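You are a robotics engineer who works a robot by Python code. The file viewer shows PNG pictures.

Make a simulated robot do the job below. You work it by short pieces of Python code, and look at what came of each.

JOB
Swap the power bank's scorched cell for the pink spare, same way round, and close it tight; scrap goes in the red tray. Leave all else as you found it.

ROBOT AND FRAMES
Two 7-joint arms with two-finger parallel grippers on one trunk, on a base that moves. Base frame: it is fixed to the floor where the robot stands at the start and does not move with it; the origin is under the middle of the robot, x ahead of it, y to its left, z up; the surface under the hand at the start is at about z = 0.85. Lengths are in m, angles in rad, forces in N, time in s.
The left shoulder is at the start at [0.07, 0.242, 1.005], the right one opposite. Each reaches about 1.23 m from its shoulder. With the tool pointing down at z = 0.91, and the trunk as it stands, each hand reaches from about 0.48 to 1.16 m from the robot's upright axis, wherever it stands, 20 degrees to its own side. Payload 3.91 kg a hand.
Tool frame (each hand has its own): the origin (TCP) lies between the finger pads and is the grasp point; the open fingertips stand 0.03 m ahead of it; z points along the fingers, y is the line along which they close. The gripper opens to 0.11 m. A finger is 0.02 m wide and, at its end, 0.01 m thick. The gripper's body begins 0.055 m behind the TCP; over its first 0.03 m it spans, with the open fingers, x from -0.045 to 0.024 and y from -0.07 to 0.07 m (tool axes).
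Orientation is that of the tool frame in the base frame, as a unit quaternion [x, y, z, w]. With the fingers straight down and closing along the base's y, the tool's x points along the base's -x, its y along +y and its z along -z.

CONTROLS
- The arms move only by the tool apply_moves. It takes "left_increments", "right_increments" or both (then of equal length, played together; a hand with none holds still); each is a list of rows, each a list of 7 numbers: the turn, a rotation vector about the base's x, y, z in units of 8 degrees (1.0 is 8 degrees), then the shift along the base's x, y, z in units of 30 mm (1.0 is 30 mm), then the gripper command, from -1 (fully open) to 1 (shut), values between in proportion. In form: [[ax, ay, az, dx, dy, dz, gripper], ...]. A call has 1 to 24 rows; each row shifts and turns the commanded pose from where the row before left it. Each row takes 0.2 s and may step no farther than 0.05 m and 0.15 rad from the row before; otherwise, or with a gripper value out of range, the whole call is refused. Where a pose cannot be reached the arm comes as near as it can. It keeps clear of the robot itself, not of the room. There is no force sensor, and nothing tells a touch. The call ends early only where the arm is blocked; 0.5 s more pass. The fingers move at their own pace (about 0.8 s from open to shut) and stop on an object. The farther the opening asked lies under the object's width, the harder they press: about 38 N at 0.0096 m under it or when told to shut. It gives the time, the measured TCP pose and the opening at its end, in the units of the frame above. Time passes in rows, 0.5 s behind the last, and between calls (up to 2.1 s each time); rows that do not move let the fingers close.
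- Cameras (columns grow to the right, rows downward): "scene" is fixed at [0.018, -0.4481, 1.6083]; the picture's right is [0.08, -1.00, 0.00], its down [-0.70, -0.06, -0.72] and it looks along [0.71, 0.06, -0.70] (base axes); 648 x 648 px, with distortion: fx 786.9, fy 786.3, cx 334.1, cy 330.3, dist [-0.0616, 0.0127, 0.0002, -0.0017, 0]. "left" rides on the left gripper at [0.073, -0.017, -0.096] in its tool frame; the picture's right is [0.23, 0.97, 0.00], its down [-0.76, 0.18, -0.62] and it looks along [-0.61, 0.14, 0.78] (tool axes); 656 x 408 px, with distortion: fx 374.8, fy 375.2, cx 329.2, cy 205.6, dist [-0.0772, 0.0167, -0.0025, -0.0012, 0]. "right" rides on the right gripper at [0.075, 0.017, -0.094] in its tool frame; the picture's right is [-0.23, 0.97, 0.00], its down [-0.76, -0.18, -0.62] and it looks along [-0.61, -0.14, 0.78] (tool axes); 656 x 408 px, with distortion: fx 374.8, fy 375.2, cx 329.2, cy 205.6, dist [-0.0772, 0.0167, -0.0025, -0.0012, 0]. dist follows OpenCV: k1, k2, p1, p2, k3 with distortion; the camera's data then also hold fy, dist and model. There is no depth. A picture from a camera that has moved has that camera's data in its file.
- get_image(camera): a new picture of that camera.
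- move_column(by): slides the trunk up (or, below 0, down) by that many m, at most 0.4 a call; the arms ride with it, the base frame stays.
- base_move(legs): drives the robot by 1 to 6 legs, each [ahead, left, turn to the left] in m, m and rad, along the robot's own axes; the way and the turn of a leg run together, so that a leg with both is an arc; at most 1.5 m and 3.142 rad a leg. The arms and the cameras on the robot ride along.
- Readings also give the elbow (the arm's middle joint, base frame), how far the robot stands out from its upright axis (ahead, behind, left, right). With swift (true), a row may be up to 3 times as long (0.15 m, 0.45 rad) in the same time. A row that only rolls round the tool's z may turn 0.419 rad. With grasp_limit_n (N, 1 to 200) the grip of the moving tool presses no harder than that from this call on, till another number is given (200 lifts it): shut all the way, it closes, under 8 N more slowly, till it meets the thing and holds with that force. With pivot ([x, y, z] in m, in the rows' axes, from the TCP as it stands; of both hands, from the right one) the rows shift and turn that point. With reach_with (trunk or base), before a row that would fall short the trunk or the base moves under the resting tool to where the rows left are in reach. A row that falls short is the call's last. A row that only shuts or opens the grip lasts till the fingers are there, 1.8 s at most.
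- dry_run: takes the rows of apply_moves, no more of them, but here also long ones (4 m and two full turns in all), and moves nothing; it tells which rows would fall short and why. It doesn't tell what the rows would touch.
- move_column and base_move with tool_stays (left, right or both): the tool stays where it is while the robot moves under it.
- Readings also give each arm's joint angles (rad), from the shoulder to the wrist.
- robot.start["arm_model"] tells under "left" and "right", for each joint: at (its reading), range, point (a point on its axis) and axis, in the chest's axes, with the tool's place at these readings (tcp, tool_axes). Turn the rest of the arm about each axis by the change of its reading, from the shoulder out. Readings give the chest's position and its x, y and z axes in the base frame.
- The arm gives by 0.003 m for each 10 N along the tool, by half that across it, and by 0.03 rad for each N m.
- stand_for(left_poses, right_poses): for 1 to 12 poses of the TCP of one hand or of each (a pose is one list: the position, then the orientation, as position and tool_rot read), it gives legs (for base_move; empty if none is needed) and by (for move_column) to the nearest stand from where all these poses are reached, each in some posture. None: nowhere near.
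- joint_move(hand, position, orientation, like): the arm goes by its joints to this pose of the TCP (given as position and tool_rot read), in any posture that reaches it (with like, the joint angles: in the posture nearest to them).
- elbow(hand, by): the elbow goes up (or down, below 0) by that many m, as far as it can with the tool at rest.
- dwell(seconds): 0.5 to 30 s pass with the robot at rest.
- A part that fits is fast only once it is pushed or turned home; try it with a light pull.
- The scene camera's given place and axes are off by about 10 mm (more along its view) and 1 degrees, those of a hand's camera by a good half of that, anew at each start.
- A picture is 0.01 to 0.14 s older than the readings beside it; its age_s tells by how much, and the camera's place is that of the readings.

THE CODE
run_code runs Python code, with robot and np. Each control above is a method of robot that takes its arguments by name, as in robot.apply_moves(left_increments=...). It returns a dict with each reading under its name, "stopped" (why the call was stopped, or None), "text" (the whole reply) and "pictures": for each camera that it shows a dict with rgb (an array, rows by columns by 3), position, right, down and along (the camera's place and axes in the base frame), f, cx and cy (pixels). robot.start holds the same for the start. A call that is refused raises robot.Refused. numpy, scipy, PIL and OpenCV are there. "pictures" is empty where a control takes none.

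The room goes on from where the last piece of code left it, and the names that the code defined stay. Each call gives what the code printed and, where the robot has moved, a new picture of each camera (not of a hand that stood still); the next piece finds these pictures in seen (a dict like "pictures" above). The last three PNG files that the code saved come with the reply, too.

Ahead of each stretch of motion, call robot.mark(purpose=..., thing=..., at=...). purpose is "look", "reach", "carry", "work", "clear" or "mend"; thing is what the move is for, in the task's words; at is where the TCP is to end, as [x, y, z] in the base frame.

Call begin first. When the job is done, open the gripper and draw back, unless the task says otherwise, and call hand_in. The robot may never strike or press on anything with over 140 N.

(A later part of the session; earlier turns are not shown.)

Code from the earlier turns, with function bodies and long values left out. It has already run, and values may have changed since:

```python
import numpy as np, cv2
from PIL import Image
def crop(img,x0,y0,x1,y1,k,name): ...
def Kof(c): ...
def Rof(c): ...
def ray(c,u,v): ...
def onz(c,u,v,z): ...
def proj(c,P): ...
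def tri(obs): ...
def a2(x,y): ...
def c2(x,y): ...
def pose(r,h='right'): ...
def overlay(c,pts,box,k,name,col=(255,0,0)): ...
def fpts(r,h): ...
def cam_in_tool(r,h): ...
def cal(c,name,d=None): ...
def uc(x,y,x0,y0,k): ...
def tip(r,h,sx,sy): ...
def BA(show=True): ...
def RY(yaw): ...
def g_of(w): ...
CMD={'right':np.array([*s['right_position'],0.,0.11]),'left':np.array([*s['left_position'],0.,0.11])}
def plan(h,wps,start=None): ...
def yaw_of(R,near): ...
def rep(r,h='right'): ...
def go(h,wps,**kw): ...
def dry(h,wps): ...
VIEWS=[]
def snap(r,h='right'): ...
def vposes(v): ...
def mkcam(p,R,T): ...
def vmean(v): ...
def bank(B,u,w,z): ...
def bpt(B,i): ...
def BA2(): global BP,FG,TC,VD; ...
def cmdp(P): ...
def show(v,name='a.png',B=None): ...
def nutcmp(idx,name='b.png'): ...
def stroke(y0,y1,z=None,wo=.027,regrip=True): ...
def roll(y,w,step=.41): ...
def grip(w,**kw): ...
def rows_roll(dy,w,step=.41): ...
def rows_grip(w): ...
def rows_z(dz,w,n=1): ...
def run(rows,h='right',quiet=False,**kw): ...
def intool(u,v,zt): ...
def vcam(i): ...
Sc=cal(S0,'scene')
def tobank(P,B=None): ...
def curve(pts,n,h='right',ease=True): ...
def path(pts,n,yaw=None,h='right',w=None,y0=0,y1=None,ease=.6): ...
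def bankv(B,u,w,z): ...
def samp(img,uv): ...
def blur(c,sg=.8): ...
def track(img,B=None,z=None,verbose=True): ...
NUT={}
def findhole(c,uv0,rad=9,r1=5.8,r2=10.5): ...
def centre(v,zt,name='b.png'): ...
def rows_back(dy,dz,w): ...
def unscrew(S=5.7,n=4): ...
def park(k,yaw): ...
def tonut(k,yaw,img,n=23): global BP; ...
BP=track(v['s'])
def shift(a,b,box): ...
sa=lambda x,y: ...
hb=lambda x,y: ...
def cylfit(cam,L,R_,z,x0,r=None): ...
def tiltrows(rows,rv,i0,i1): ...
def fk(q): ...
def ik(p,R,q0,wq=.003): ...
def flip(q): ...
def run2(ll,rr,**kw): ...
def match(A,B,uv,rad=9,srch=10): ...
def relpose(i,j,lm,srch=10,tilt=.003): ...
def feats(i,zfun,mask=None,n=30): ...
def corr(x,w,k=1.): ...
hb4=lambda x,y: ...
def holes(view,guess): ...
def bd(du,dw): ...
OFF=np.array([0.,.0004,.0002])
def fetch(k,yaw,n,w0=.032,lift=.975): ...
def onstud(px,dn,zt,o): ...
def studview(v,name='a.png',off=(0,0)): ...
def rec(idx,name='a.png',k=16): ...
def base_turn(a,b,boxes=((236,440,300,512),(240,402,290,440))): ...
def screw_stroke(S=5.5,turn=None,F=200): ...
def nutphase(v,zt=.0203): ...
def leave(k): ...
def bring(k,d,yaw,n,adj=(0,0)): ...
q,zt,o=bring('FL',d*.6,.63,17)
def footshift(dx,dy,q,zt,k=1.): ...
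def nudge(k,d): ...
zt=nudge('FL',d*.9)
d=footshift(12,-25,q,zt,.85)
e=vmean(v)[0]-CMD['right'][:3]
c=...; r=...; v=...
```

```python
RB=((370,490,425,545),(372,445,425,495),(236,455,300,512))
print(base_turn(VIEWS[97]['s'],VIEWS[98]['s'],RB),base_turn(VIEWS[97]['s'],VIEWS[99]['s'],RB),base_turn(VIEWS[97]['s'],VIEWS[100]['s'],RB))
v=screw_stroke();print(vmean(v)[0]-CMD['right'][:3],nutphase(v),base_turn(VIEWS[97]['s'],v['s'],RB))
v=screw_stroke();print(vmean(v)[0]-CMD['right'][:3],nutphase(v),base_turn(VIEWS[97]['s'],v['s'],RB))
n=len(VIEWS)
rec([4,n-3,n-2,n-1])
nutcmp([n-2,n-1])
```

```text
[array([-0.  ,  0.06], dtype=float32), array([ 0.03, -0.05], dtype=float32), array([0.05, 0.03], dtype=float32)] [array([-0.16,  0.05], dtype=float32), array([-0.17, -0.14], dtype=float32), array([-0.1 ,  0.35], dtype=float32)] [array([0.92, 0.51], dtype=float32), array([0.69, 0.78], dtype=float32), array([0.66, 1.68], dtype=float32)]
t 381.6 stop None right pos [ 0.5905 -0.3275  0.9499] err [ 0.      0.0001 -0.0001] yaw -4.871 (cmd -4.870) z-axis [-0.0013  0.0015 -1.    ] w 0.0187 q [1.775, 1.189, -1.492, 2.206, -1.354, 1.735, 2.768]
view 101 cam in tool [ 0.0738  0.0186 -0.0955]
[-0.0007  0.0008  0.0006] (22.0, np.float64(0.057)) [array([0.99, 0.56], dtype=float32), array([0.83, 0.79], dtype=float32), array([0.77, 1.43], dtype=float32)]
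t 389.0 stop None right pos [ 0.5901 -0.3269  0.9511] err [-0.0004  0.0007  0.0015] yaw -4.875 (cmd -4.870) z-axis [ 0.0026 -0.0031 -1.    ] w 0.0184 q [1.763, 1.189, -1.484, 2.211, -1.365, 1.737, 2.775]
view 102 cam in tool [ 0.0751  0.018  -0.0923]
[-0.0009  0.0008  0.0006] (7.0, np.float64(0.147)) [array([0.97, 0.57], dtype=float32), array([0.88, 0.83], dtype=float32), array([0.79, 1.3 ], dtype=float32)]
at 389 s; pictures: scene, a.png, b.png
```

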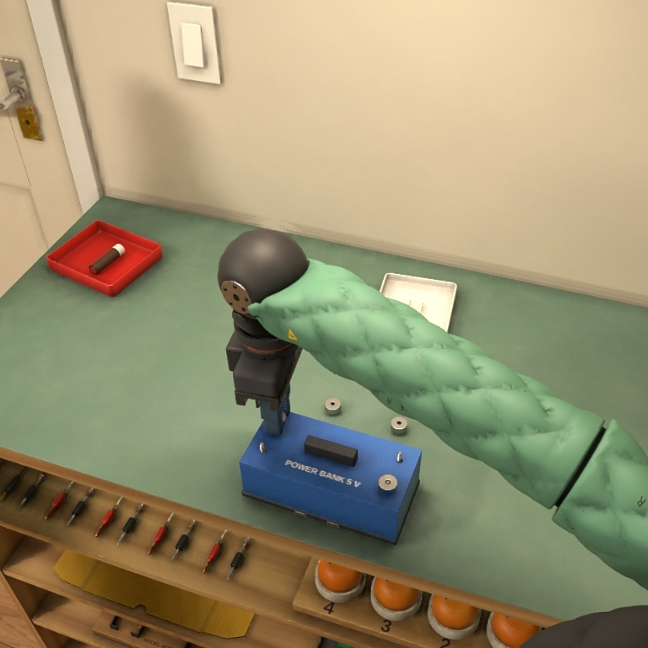

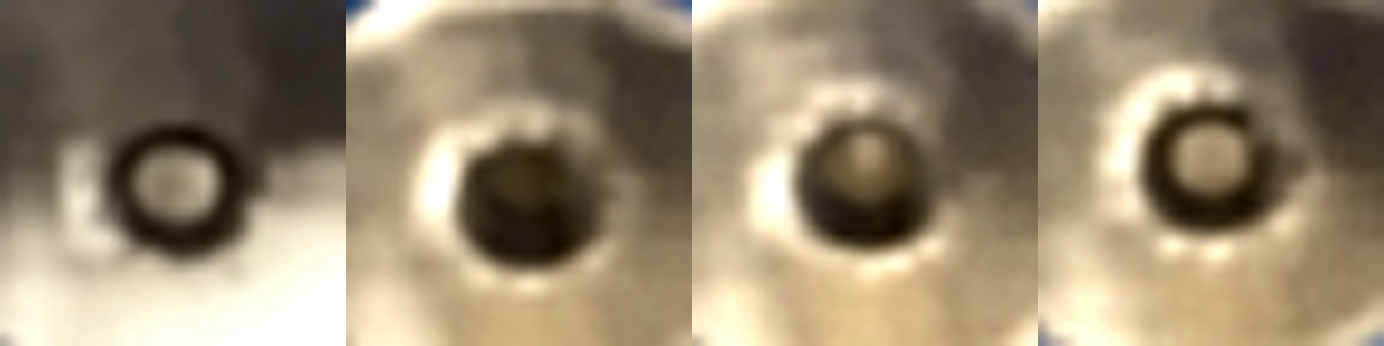

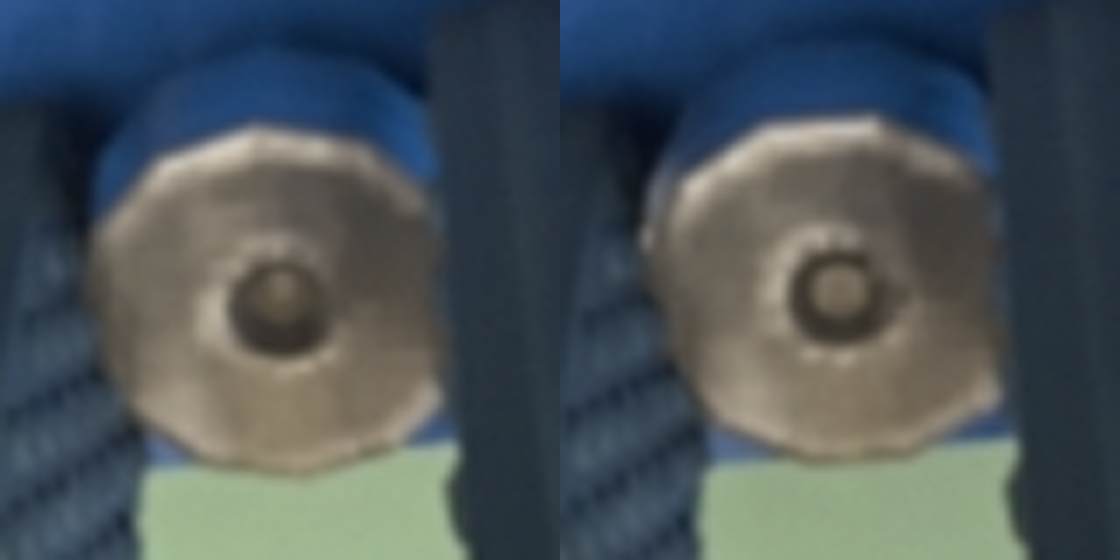

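```python
v=screw_stroke(turn=3.2);print(vmean(v)[0]-CMD['right'][:3],nutphase(v),base_turn(VIEWS[102]['s'],v['s'],RB))
n=len(VIEWS)
rec([4,n-3,n-2,n-1])
nutcmp([n-2,n-1])
```

```text
t 395.4 stop None right pos [ 0.591  -0.3275  0.9513] err [0.0005 0.0001 0.0021] yaw -2.558 (cmd -2.570) z-axis [-0.0006  0.0019 -1.    ] w 0.0188 q [1.717, 1.183, -1.415, 2.203, -1.358, 1.766, 0.459]
view 103 cam in tool [ 0.0758  0.0179 -0.0939]
[ 0.0011 -0.      0.0021] (17.5, np.float64(0.187)) [array([-0.02,  0.24], dtype=float32), array([ 0.01, -0.03], dtype=float32), array([-0.07, -0.13], dtype=float32)]
at 395 s; pictures: scene, right, a.png, b.png
```

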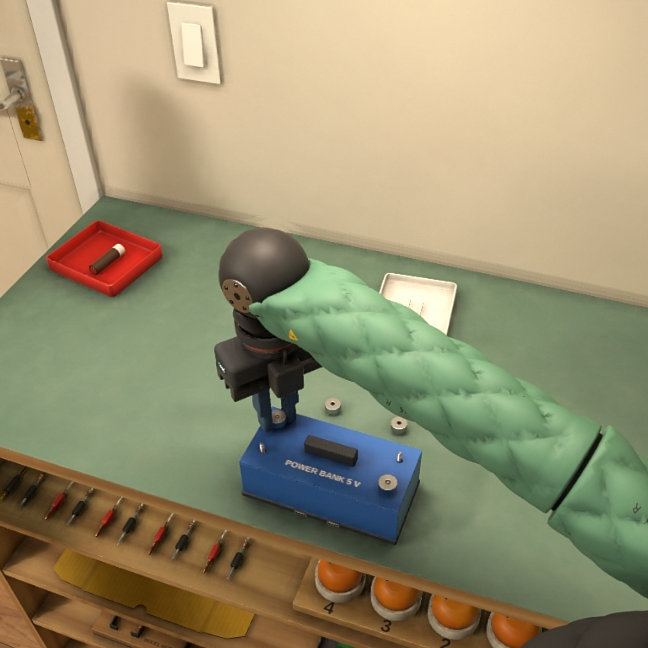

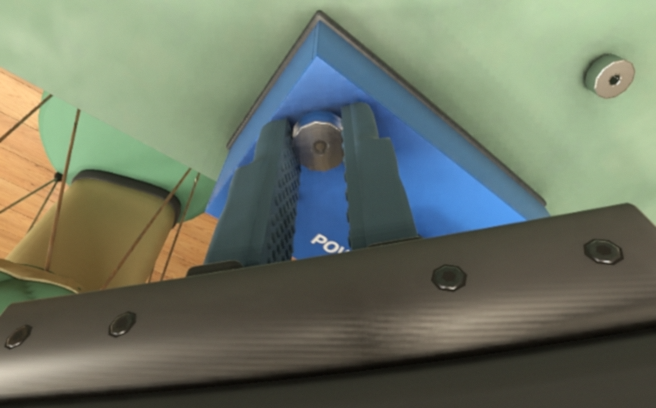

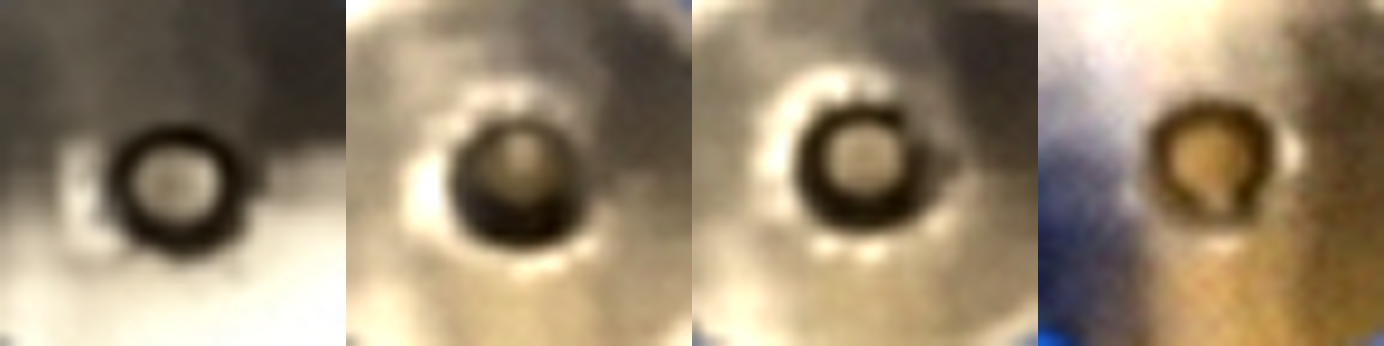

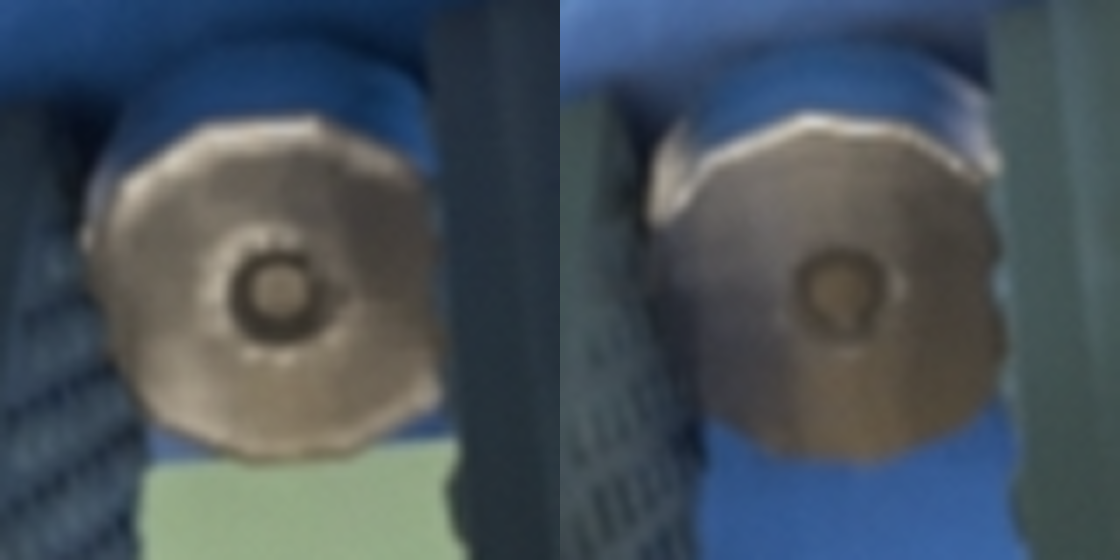

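```python
r=run(rows_roll(-.2,0));v=snap(r);print(vmean(v)[0]-CMD['right'][:3],nutphase(v),base_turn(VIEWS[103]['s'],v['s'],RB))
n=len(VIEWS)
nutcmp([n-2,n-1])
```

```text
t 396.0 stop None right pos [ 0.5896 -0.3265  0.9505] err [-0.0009  0.0011  0.0013] yaw -2.759 (cmd -2.770) z-axis [ 0.0032  0.0047 -1.    ] w 0.0192 q [1.717, 1.185, -1.414, 2.204, -1.358, 1.765, 0.66]
view 104 cam in tool [ 0.0753  0.0183 -0.0935]
[-0.0005  0.0005  0.0011] (13.0, np.float64(0.172)) [array([-0.  , -0.05], dtype=float32), array([-0.02,  0.03], dtype=float32), array([-0.05, -0.05], dtype=float32)]
at 396 s; pictures: scene, right, b.png
```

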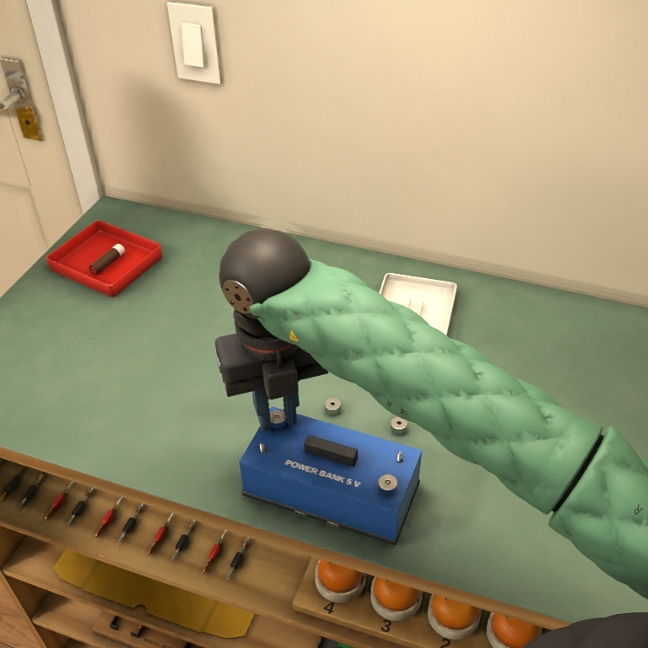

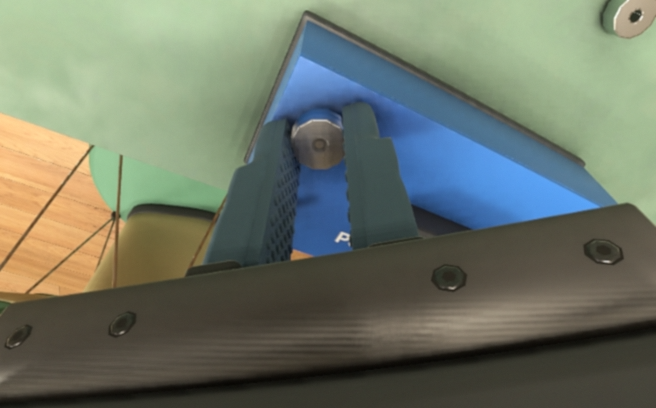

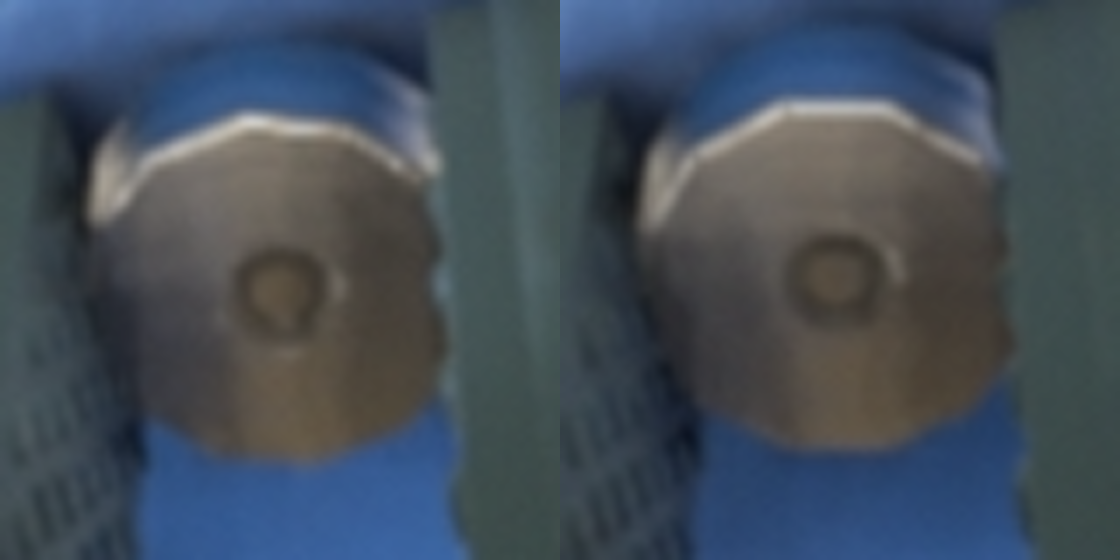

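```python
r=run(rows_roll(-.2,0));v=snap(r);print(vmean(v)[0]-CMD['right'][:3],nutphase(v),base_turn(VIEWS[103]['s'],v['s'],RB))
n=len(VIEWS)
nutcmp([n-2,n-1])
```

```text
t 396.7 stop None right pos [ 0.5893 -0.3265  0.9504] err [-0.0012  0.0011  0.0012] yaw -2.963 (cmd -2.970) z-axis [ 0.0015  0.0062 -1.    ] w 0.02 q [1.717, 1.187, -1.414, 2.204, -1.358, 1.763, 0.866]
view 105 cam in tool [ 0.0761  0.0188 -0.0933]
[-0.0003  0.0003  0.0007] (5.0, np.float64(0.136)) [array([-0.01, -0.06], dtype=float32), array([-0.01,  0.02], dtype=float32), array([-0.13, -0.06], dtype=float32)]
at 397 s; pictures: scene, right, b.png
```

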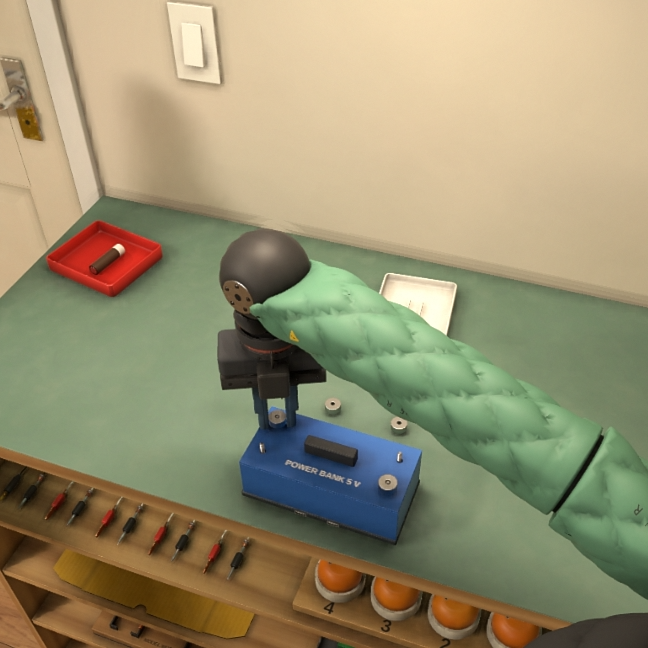

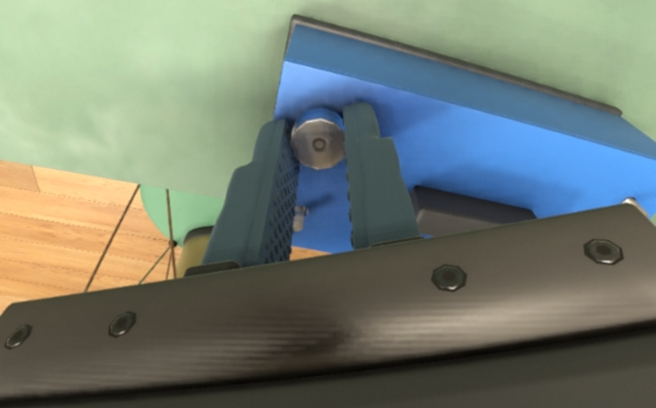

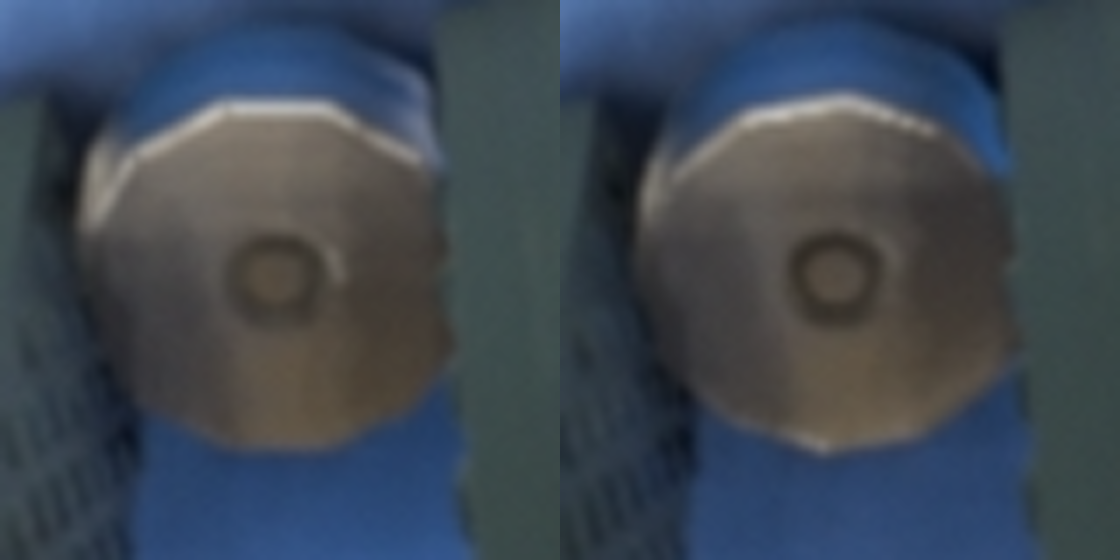

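```python
print({k:round(float(x),4) for k,x in BP.items()})
a,b=VIEWS[97]['s'],VIEWS[105]['s']
def jac(P):
    P=np.array(P);return np.array([(proj(Sc,P+e)[0]-proj(Sc,P-e)[0])/.002 for e in ([.001,0,0],[0,.001,0])]).T
obs=[]
for nm,bx,P in [('NRnut',(374,470,402,496),bpt(BP,'nNR')),('FRstud',(392,448,408,466),bpt(BP,'nFR')-[0,0,.006]),('NLstud',(254,440,270,457),bpt(BP,'nNL')-[0,0,.006]),('text',(282,456,362,490),(bpt(BP,'nNL')+bpt(BP,'nNR'))/2-[0,0,.013]),('handle',(302,434,360,468),(bpt(BP,'nNL')+bpt(BP,'nFR'))/2)]:
    s,cc=shift(a,b,bx);dd=np.linalg.solve(jac(P),s);print(nm,s,round(cc,3),dd*1e3);obs.append((P,dd))
```

```text
{'x': 0.5507, 'y': -0.3907, 'th': -0.2955, 'L': 0.0926, 'W': 0.0437, 'a': 0.0738, 'b': 0.0209, 'zc': 0.9166, 'zn': 0.9295, 'hl': 0.0293, 'hw': 0.0065, 'zh': 0.9333}
NRnut [1.0661 0.9047] 0.994 [-1.0966 -1.1689]
FRstud [0.9838 0.6039] 0.959 [-0.7636 -1.102 ]
NLstud [0.842  0.9793] 0.953 [-1.3115 -1.1423]
text [0.7992 0.9662] 0.993 [-1.2472 -0.994 ]
handle [0.6474 0.8493] 0.997 [-1.1355 -0.8128]
at 397 s; pictures: none, as the robot has not moved
```

```python
BP['x']-=.0011;BP['y']-=.0011;BP['th']+=.0027
leave('FL')
d=fetch('FR',-1.2,19,w0=.03)
```

```text
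t 401.8 stop None right pos [ 0.6475 -0.4696  0.8843] err [-0.0004  0.0003  0.0012] yaw -1.204 (cmd -1.200) z-axis [-0.0033  0.0023 -1.    ] w 0.0316 q [1.576, 1.325, -1.419, 2.021, -1.503, 1.705, -1.239]
view 106 cam in tool [ 0.0744  0.0168 -0.0932]
hole (np.float64(319.02031522590374), np.float64(145.66311087057795)) score 0.64 in tool [0.0011 0.0001 0.0203] base shift [-0.0003  0.0011  0.    ]
at 402 s; pictures: scene, right, b.png
```

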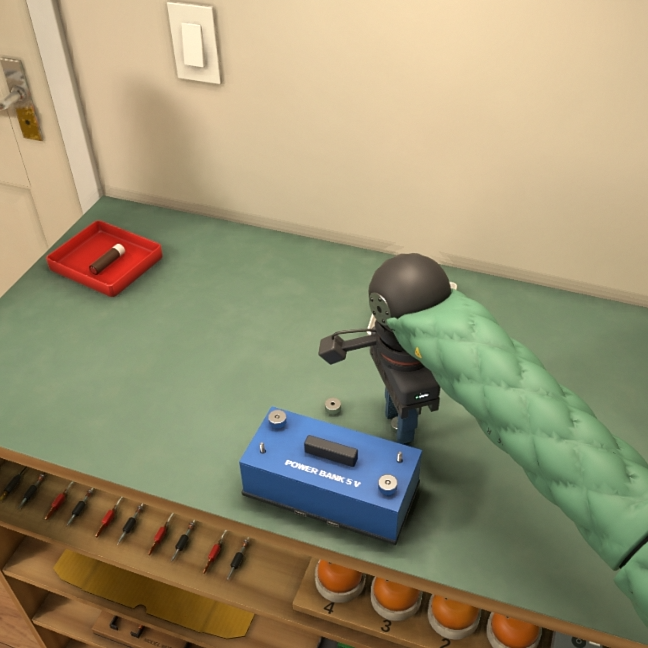

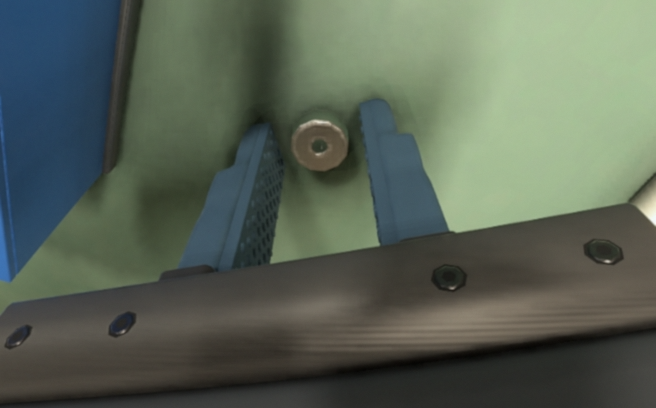

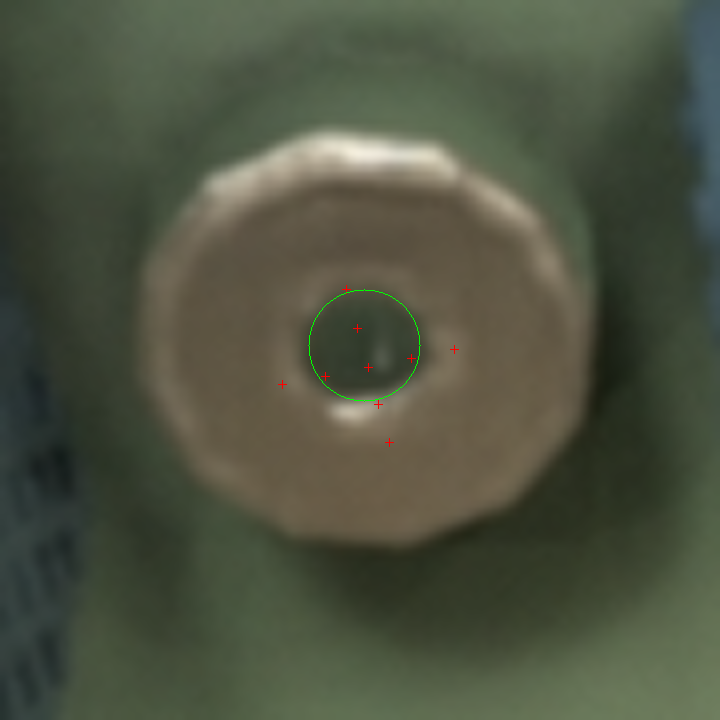

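```python
BPo=dict(BP);BPo['x']+=.0011;BPo['y']+=.0011;BPo['th']-=.0027
for i in range(84,106):
    v=VIEWS[i]
    if v['h']!='right': continue
    p=v['cmd'][:3]
    for k in('NR','FL'):
        B=BPo if i<100 else BP
        s=bpt(B,'n'+k)
        if np.linalg.norm(p[:2]-s[:2])<.01:
            uv,sc=findhole(v['c'],(319.5,148),5);qq=intool(*uv,.0203)
            nut=p[:2]+OFF[:2]+RY(v['cmd'][3]).apply([qq[0],qq[1],0])[:2]
            print(i,k,'z %.4f yaw %.2f'%(p[2],v['cmd'][3]),'cmd-model',((p[:2]+OFF[:2]-s[:2])*1e3).round(1),'meas-model',((vmean(v)[0][:2]-s[:2])*1e3).round(1),'nut in tool',(qq[:2]*1e3).round(1),'nut-model',((nut-s[:2])*1e3).round(1))
```

```text
84 NR z 0.9496 yaw -1.30 cmd-model [-0.2 -0. ] meas-model [-0.6 -0.4] nut in tool [0.5 0.2] nut-model [-0.1  0.6]
85 NR z 0.9496 yaw -1.70 cmd-model [-0.2 -0. ] meas-model [ 0.1 -1.3] nut in tool [0.9 0.2] nut-model [0.2 0.8]
86 NR z 0.9496 yaw -2.10 cmd-model [-0.2 -0. ] meas-model [-0.2 -0.8] nut in tool [-0.9  0.9] nut-model [ 0.2 -1.2]
87 NR z 0.9496 yaw -2.50 cmd-model [-0.2 -0. ] meas-model [-0.4 -1.2] nut in tool [0.9 0. ] nut-model [0.6 0.5]
88 NR z 0.9496 yaw -2.50 cmd-model [-0.2 -0. ] meas-model [-0.3 -0.6] nut in tool [ 1. -0.] nut-model [0.6 0.6]
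89 NR z 0.9496 yaw -2.60 cmd-model [-0.2 -0. ] meas-model [-0.2 -0.8] nut in tool [0.9 0. ] nut-model [0.6 0.4]
90 NR z 0.9496 yaw -2.70 cmd-model [-0.2 -0. ] meas-model [-0.3 -0.8] nut in tool [0.8 0.1] nut-model [0.6 0.2]
91 NR z 0.9496 yaw -2.80 cmd-model [-0.2 -0. ] meas-model [-0.9 -0.5] nut in tool [0.7 0.1] nut-model [0.5 0.2]
92 NR z 0.9496 yaw -2.90 cmd-model [-0.2 -0. ] meas-model [-0.4 -0.3] nut in tool [0.6 0. ] nut-model [0.4 0.1]
93 NR z 0.9496 yaw -3.00 cmd-model [-0.2 -0. ] meas-model [ 0.3 -0.9] nut in tool [-0.3  0. ] nut-model [-0.4 -0.1]
94 NR z 0.9496 yaw -3.10 cmd-model [-0.2 -0. ] meas-model [ 0.  -0.6] nut in tool [-0.4  0.1] nut-model [-0.5 -0.1]
96 FL z 0.9663 yaw 0.63 cmd-model [0. 0.] meas-model [0.3 0.3] nut in tool [-0.9  0.2] nut-model [0.6 0.7]
97 FL z 0.9651 yaw 0.63 cmd-model [-1.8 -1.3] meas-model [-2.2 -1.7] nut in tool [-0.9  0.2] nut-model [-1.2 -0.6]
98 FL z 0.9591 yaw 0.63 cmd-model [-2.5 -1.3] meas-model [-1.4 -1.3] nut in tool [-1.2  0.2] nut-model [-1.6 -0.4]
99 FL z 0.9519 yaw 0.63 cmd-model [-1.8 -1.1] meas-model [-1.7 -0.1] nut in tool [-1.3  0.1] nut-model [-0.8 -0.2]
100 FL z 0.9504 yaw -4.87 cmd-model [-0.5 -0.1] meas-model [-0.5 -0.4] nut in tool [-1.1  0.1] nut-model [-0.4  1. ]
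101 FL z 0.9500 yaw -4.87 cmd-model [-0.5 -0.1] meas-model [-1.2  0.3] nut in tool [-0. -0.] nut-model [-0.5 -0.1]
102 FL z 0.9496 yaw -4.87 cmd-model [-0.5 -0.1] meas-model [-1.4  0.3] nut in tool [0.6 0.1] nut-model [-0.7 -0.6]
103 FL z 0.9492 yaw -2.57 cmd-model [-0.5 -0.1] meas-model [ 0.7 -0.5] nut in tool [1.  0.1] nut-model [0.4 0.3]
104 FL z 0.9492 yaw -2.77 cmd-model [-0.5 -0.1] meas-model [-1. -0.] nut in tool [1.7 0.1] nut-model [1.2 0.4]
105 FL z 0.9492 yaw -2.97 cmd-model [-0.5 -0.1] meas-model [-0.8 -0.2] nut in tool [1.7 0.1] nut-model [1.2 0.1]
at 402 s; pictures: none, as the robot has not moved
```

```python
q,zt,o=bring('FR',d*.6,.37,17,adj=np.array([-.0005,-.0003]))
```

```text
t 406.7 stop None right pos [ 0.5481 -0.467   0.9677] err [0.0003 0.0022 0.0014] yaw 0.370 (cmd 0.370) z-axis [-0.0004  0.002  -1.    ] w 0.0198 q [1.623, 1.445, -1.272, 2.19, -1.363, 1.843, -2.737]
view 107 cam in tool [ 0.0739  0.0175 -0.0941]
[0.0007 0.0027 0.0015]
nut in tool [0.0009 0.0003 0.0203] 0.9077384410148814
crop 295 86 zt 0.051167038651701136
at 407 s; pictures: scene, right, a.png, c.png
```

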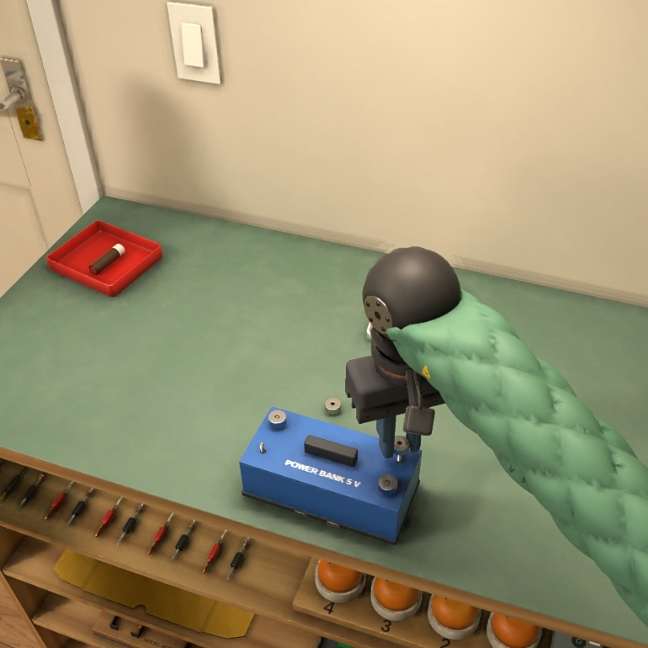

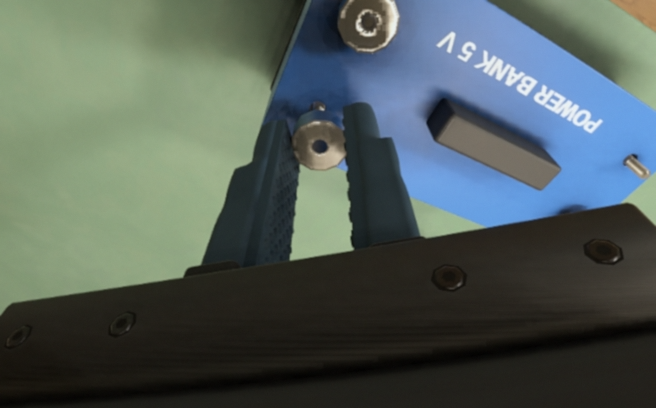

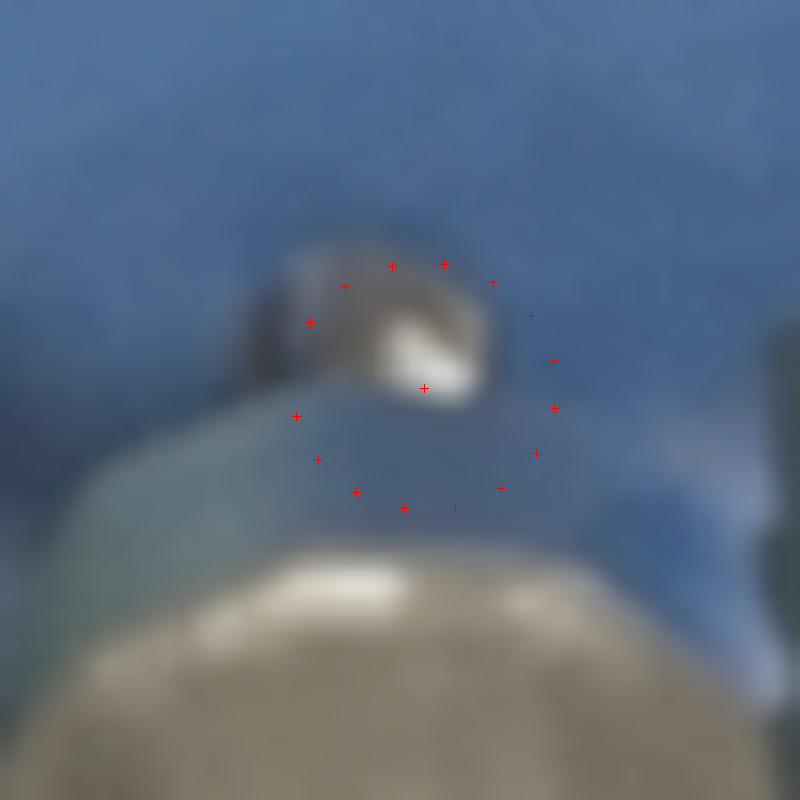

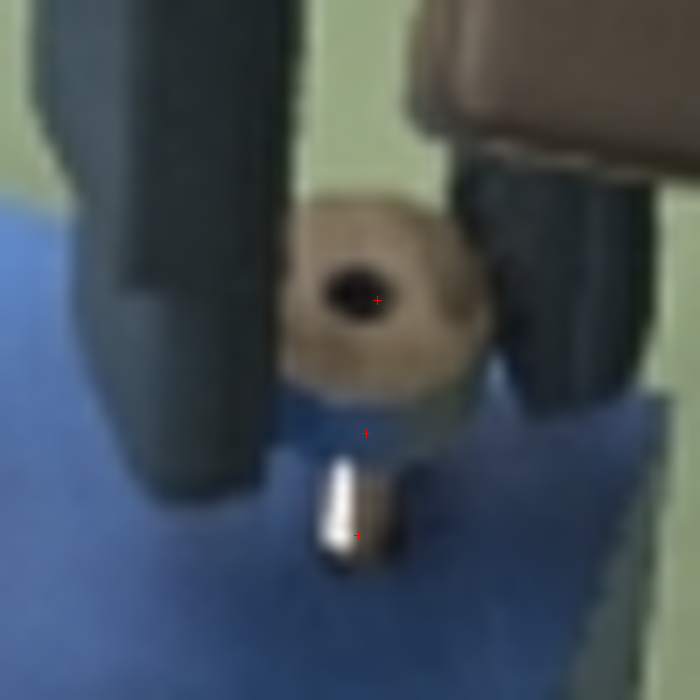

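```python
d=footshift(-45,-15,q,zt)
zt=nudge('FR',d*.9)
```

```text
shift [-0.0003 -0.0012  0.    ]
t 407.2 stop None right pos [ 0.5483 -0.469   0.9657] err [0.0007 0.0013 0.0006] yaw 0.370 (cmd 0.370) z-axis [-0.0004  0.002  -1.    ] w 0.0198 q [1.62, 1.45, -1.272, 2.19, -1.365, 1.841, -2.742]
view 108 cam in tool [ 0.0755  0.0161 -0.0936]
[0.0006 0.0008 0.0004]
crop 295 89 zt 0.04884575934673496
at 407 s; pictures: scene, a.png, c.png
```

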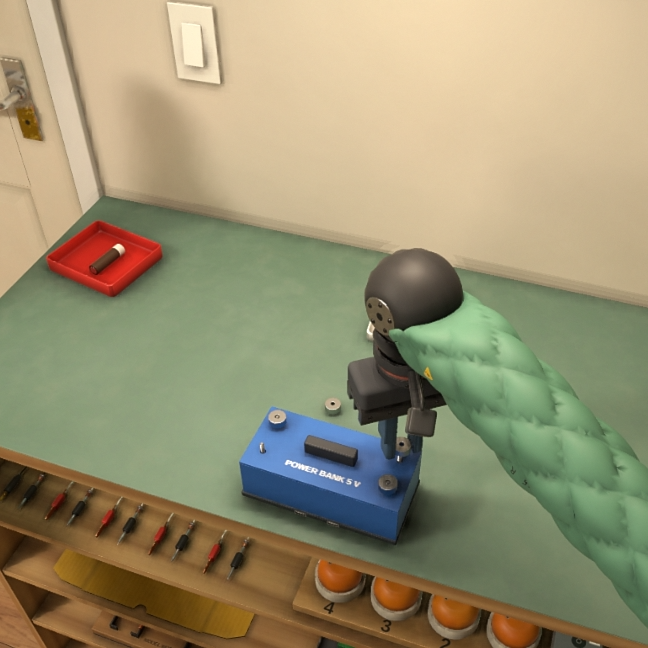

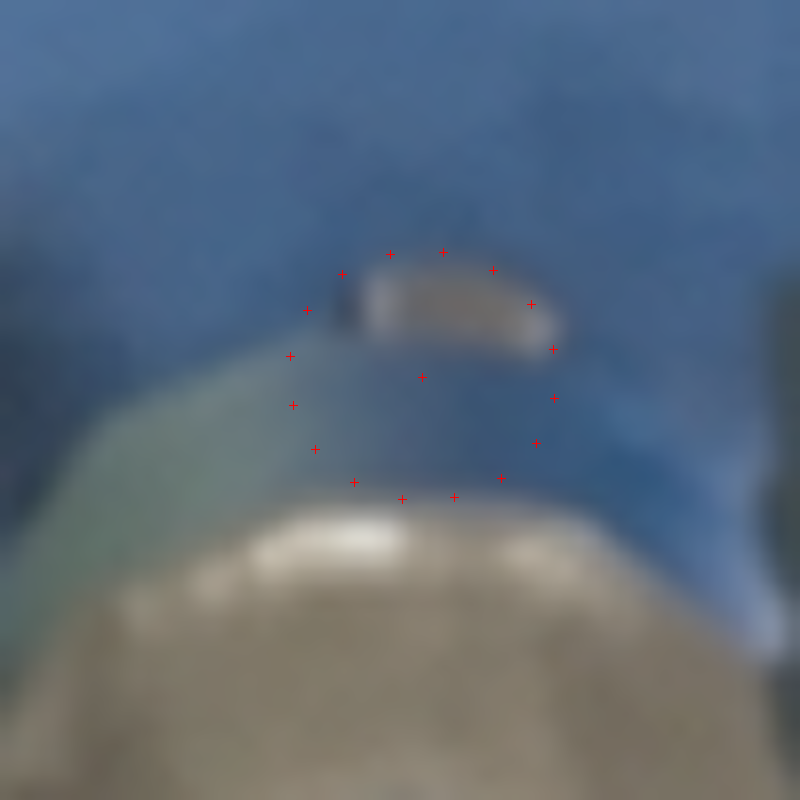

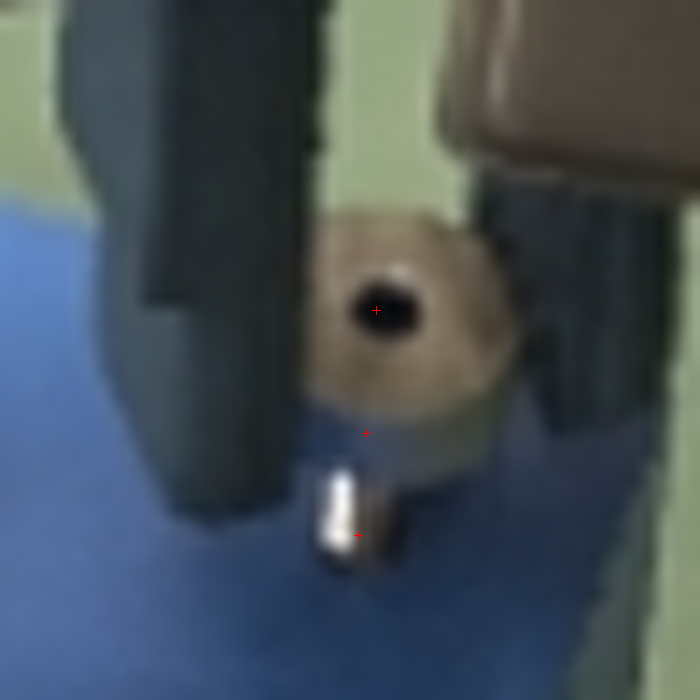

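```python
d=footshift(30,8,q,zt,.85)
c=CMD['right']
robot.mark(purpose="carry",thing="FR thumb nut onto its stud",at=[float(c[0]+d[0]),float(c[1]+d[1]),.952])
r=run([[0,0,0,d[0]/.03,d[1]/.03,-.0004/.03,1]]+rows_z(-.0056,0,4));v=snap(r)
print(vmean(v)[0]-CMD['right'][:3],CMD['right'])
nutcmp([108,len(VIEWS)-1])
```

```text
shift [0.0001 0.0008 0.    ]
t 408.5 stop None right pos [ 0.5473 -0.4686  0.9604] err [-0.0004  0.0011  0.0013] yaw 0.370 (cmd 0.370) z-axis [-0.0004  0.002  -1.    ] w 0.0198 q [1.613, 1.452, -1.276, 2.194, -1.372, 1.833, -2.742]
view 109 cam in tool [ 0.075   0.0163 -0.0934]
[-0.0003  0.0008  0.001 ] [ 0.5477 -0.4697  0.9591  0.37    0.    ]
at 409 s; pictures: scene, right, b.png
```

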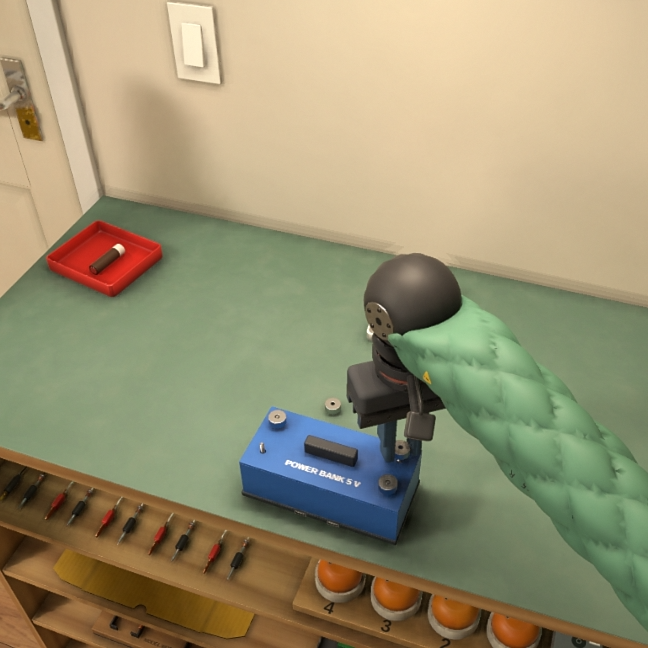

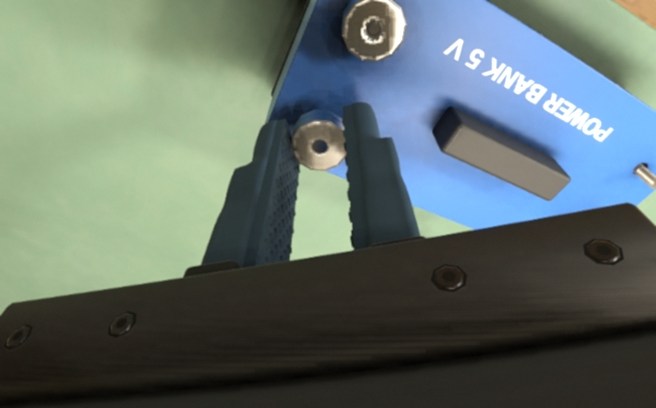

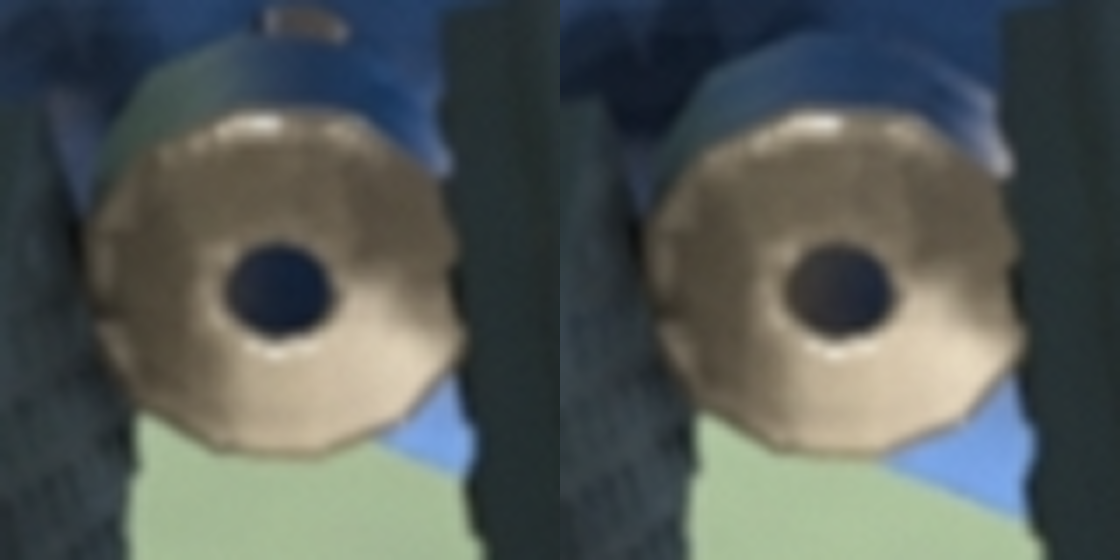

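```python
r=run(rows_z(-.0072,0,3));v=snap(r)
e=vmean(v)[0]-CMD['right'][:3];print(e,CMD['right'])
LB=((236,440,300,512),(262,404,292,430),(282,456,362,490))
if e[2]<.0028:
    c=CMD['right'];dc=RY(c[3]).apply([q[0],q[1],0])*.8
    robot.mark(purpose="work",thing="FR thumb nut: screw it down",at=[float(c[0]+dc[0]),float(c[1]+dc[1]),.9496])
    r=run([[0,0,0,dc[0]/.03,dc[1]/.03,-.0015/.03,1]]+rows_roll(-5.5,0));v=snap(r)
    print(vmean(v)[0]-CMD['right'][:3],CMD['right'],nutphase(v),base_turn(VIEWS[109]['s'],v['s'],LB))
rec([4,len(VIEWS)-2,len(VIEWS)-1])
nutcmp([len(VIEWS)-2,len(VIEWS)-1])
```

```text
t 409.4 stop None right pos [ 0.5481 -0.4699  0.9534] err [ 0.0004 -0.0002  0.0015] yaw 0.370 (cmd 0.370) z-axis [-0.0004  0.002  -1.    ] w 0.0198 q [1.6, 1.456, -1.281, 2.199, -1.382, 1.82, -2.744]
view 110 cam in tool [ 0.0749  0.0179 -0.0935]
[0.0004 0.0002 0.0014] [ 0.5477 -0.4697  0.9519  0.37    0.    ]
t 412.9 stop None right pos [ 0.5477 -0.4692  0.9509] err [0.0008 0.0005 0.0005] yaw -5.133 (cmd -5.130) z-axis [ 0.0006  0.0028 -1.    ] w 0.0198 q [1.648, 1.457, -1.335, 2.199, -1.379, 1.812, 2.756]
view 111 cam in tool [ 0.0743  0.0168 -0.0955]
[0.0009 0.0008 0.0012] [ 0.5469 -0.4697  0.9504 -5.13    0.    ] (18.5, np.float64(0.045)) [array([0.24, 0.07], dtype=float32), array([0.4 , 0.12], dtype=float32), array([0.25, 0.21], dtype=float32)]
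at 413 s; pictures: scene, right, a.png, b.png
```

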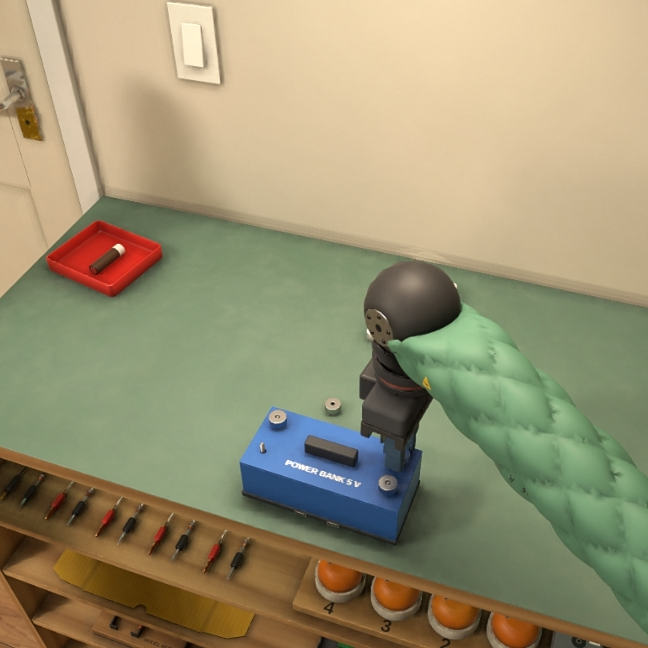

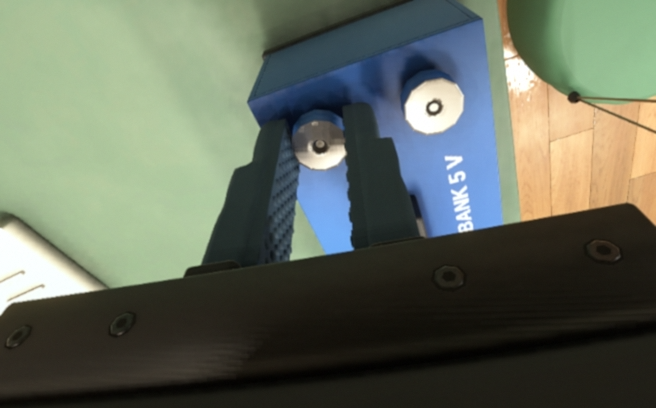

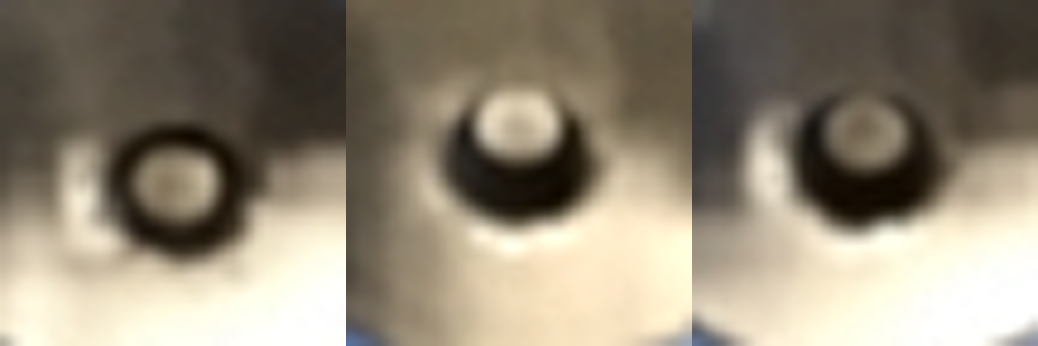

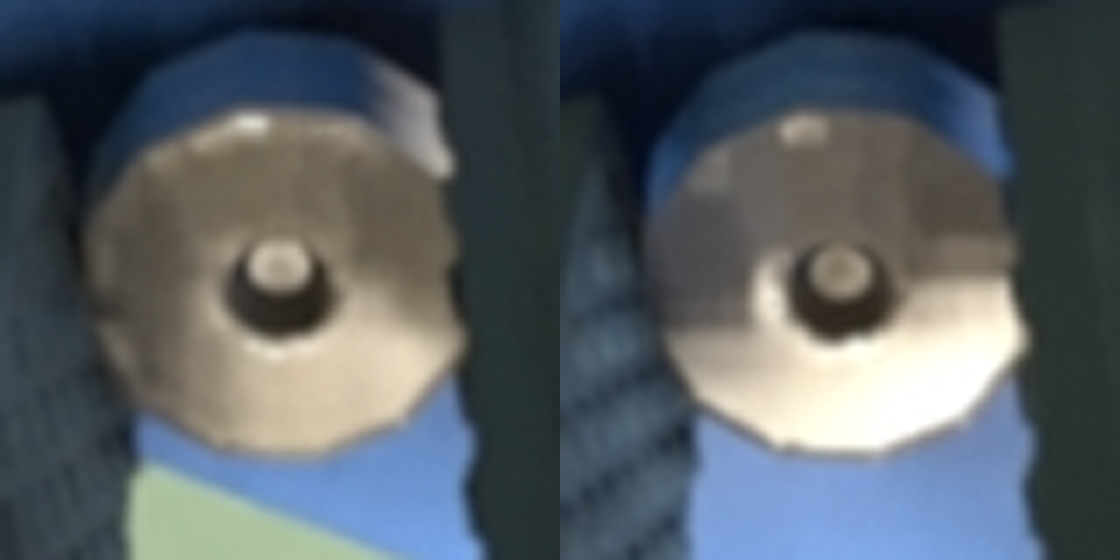

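```python
v=screw_stroke();print(vmean(v)[0]-CMD['right'][:3],nutphase(v),base_turn(VIEWS[109]['s'],v['s'],LB))
n=len(VIEWS)
rec([4,n-2,n-1,100,101,102])
nutcmp([n-2,n-1])
```

```text
t 420.4 stop None right pos [ 0.5474 -0.469   0.9503] err [0.0005 0.0007 0.0003] yaw -5.131 (cmd -5.130) z-axis [ 0.0022 -0.0034 -1.    ] w 0.0197 q [1.742, 1.459, -1.428, 2.201, -1.375, 1.808, 2.754]
view 112 cam in tool [ 0.0754  0.0174 -0.094 ]
[0.     0.0006 0.0002] (3.5, np.float64(0.065)) [array([0.22, 0.1 ], dtype=float32), array([0.5 , 0.19], dtype=float32), array([0.17, 0.37], dtype=float32)]
at 420 s; pictures: scene, b.png
```

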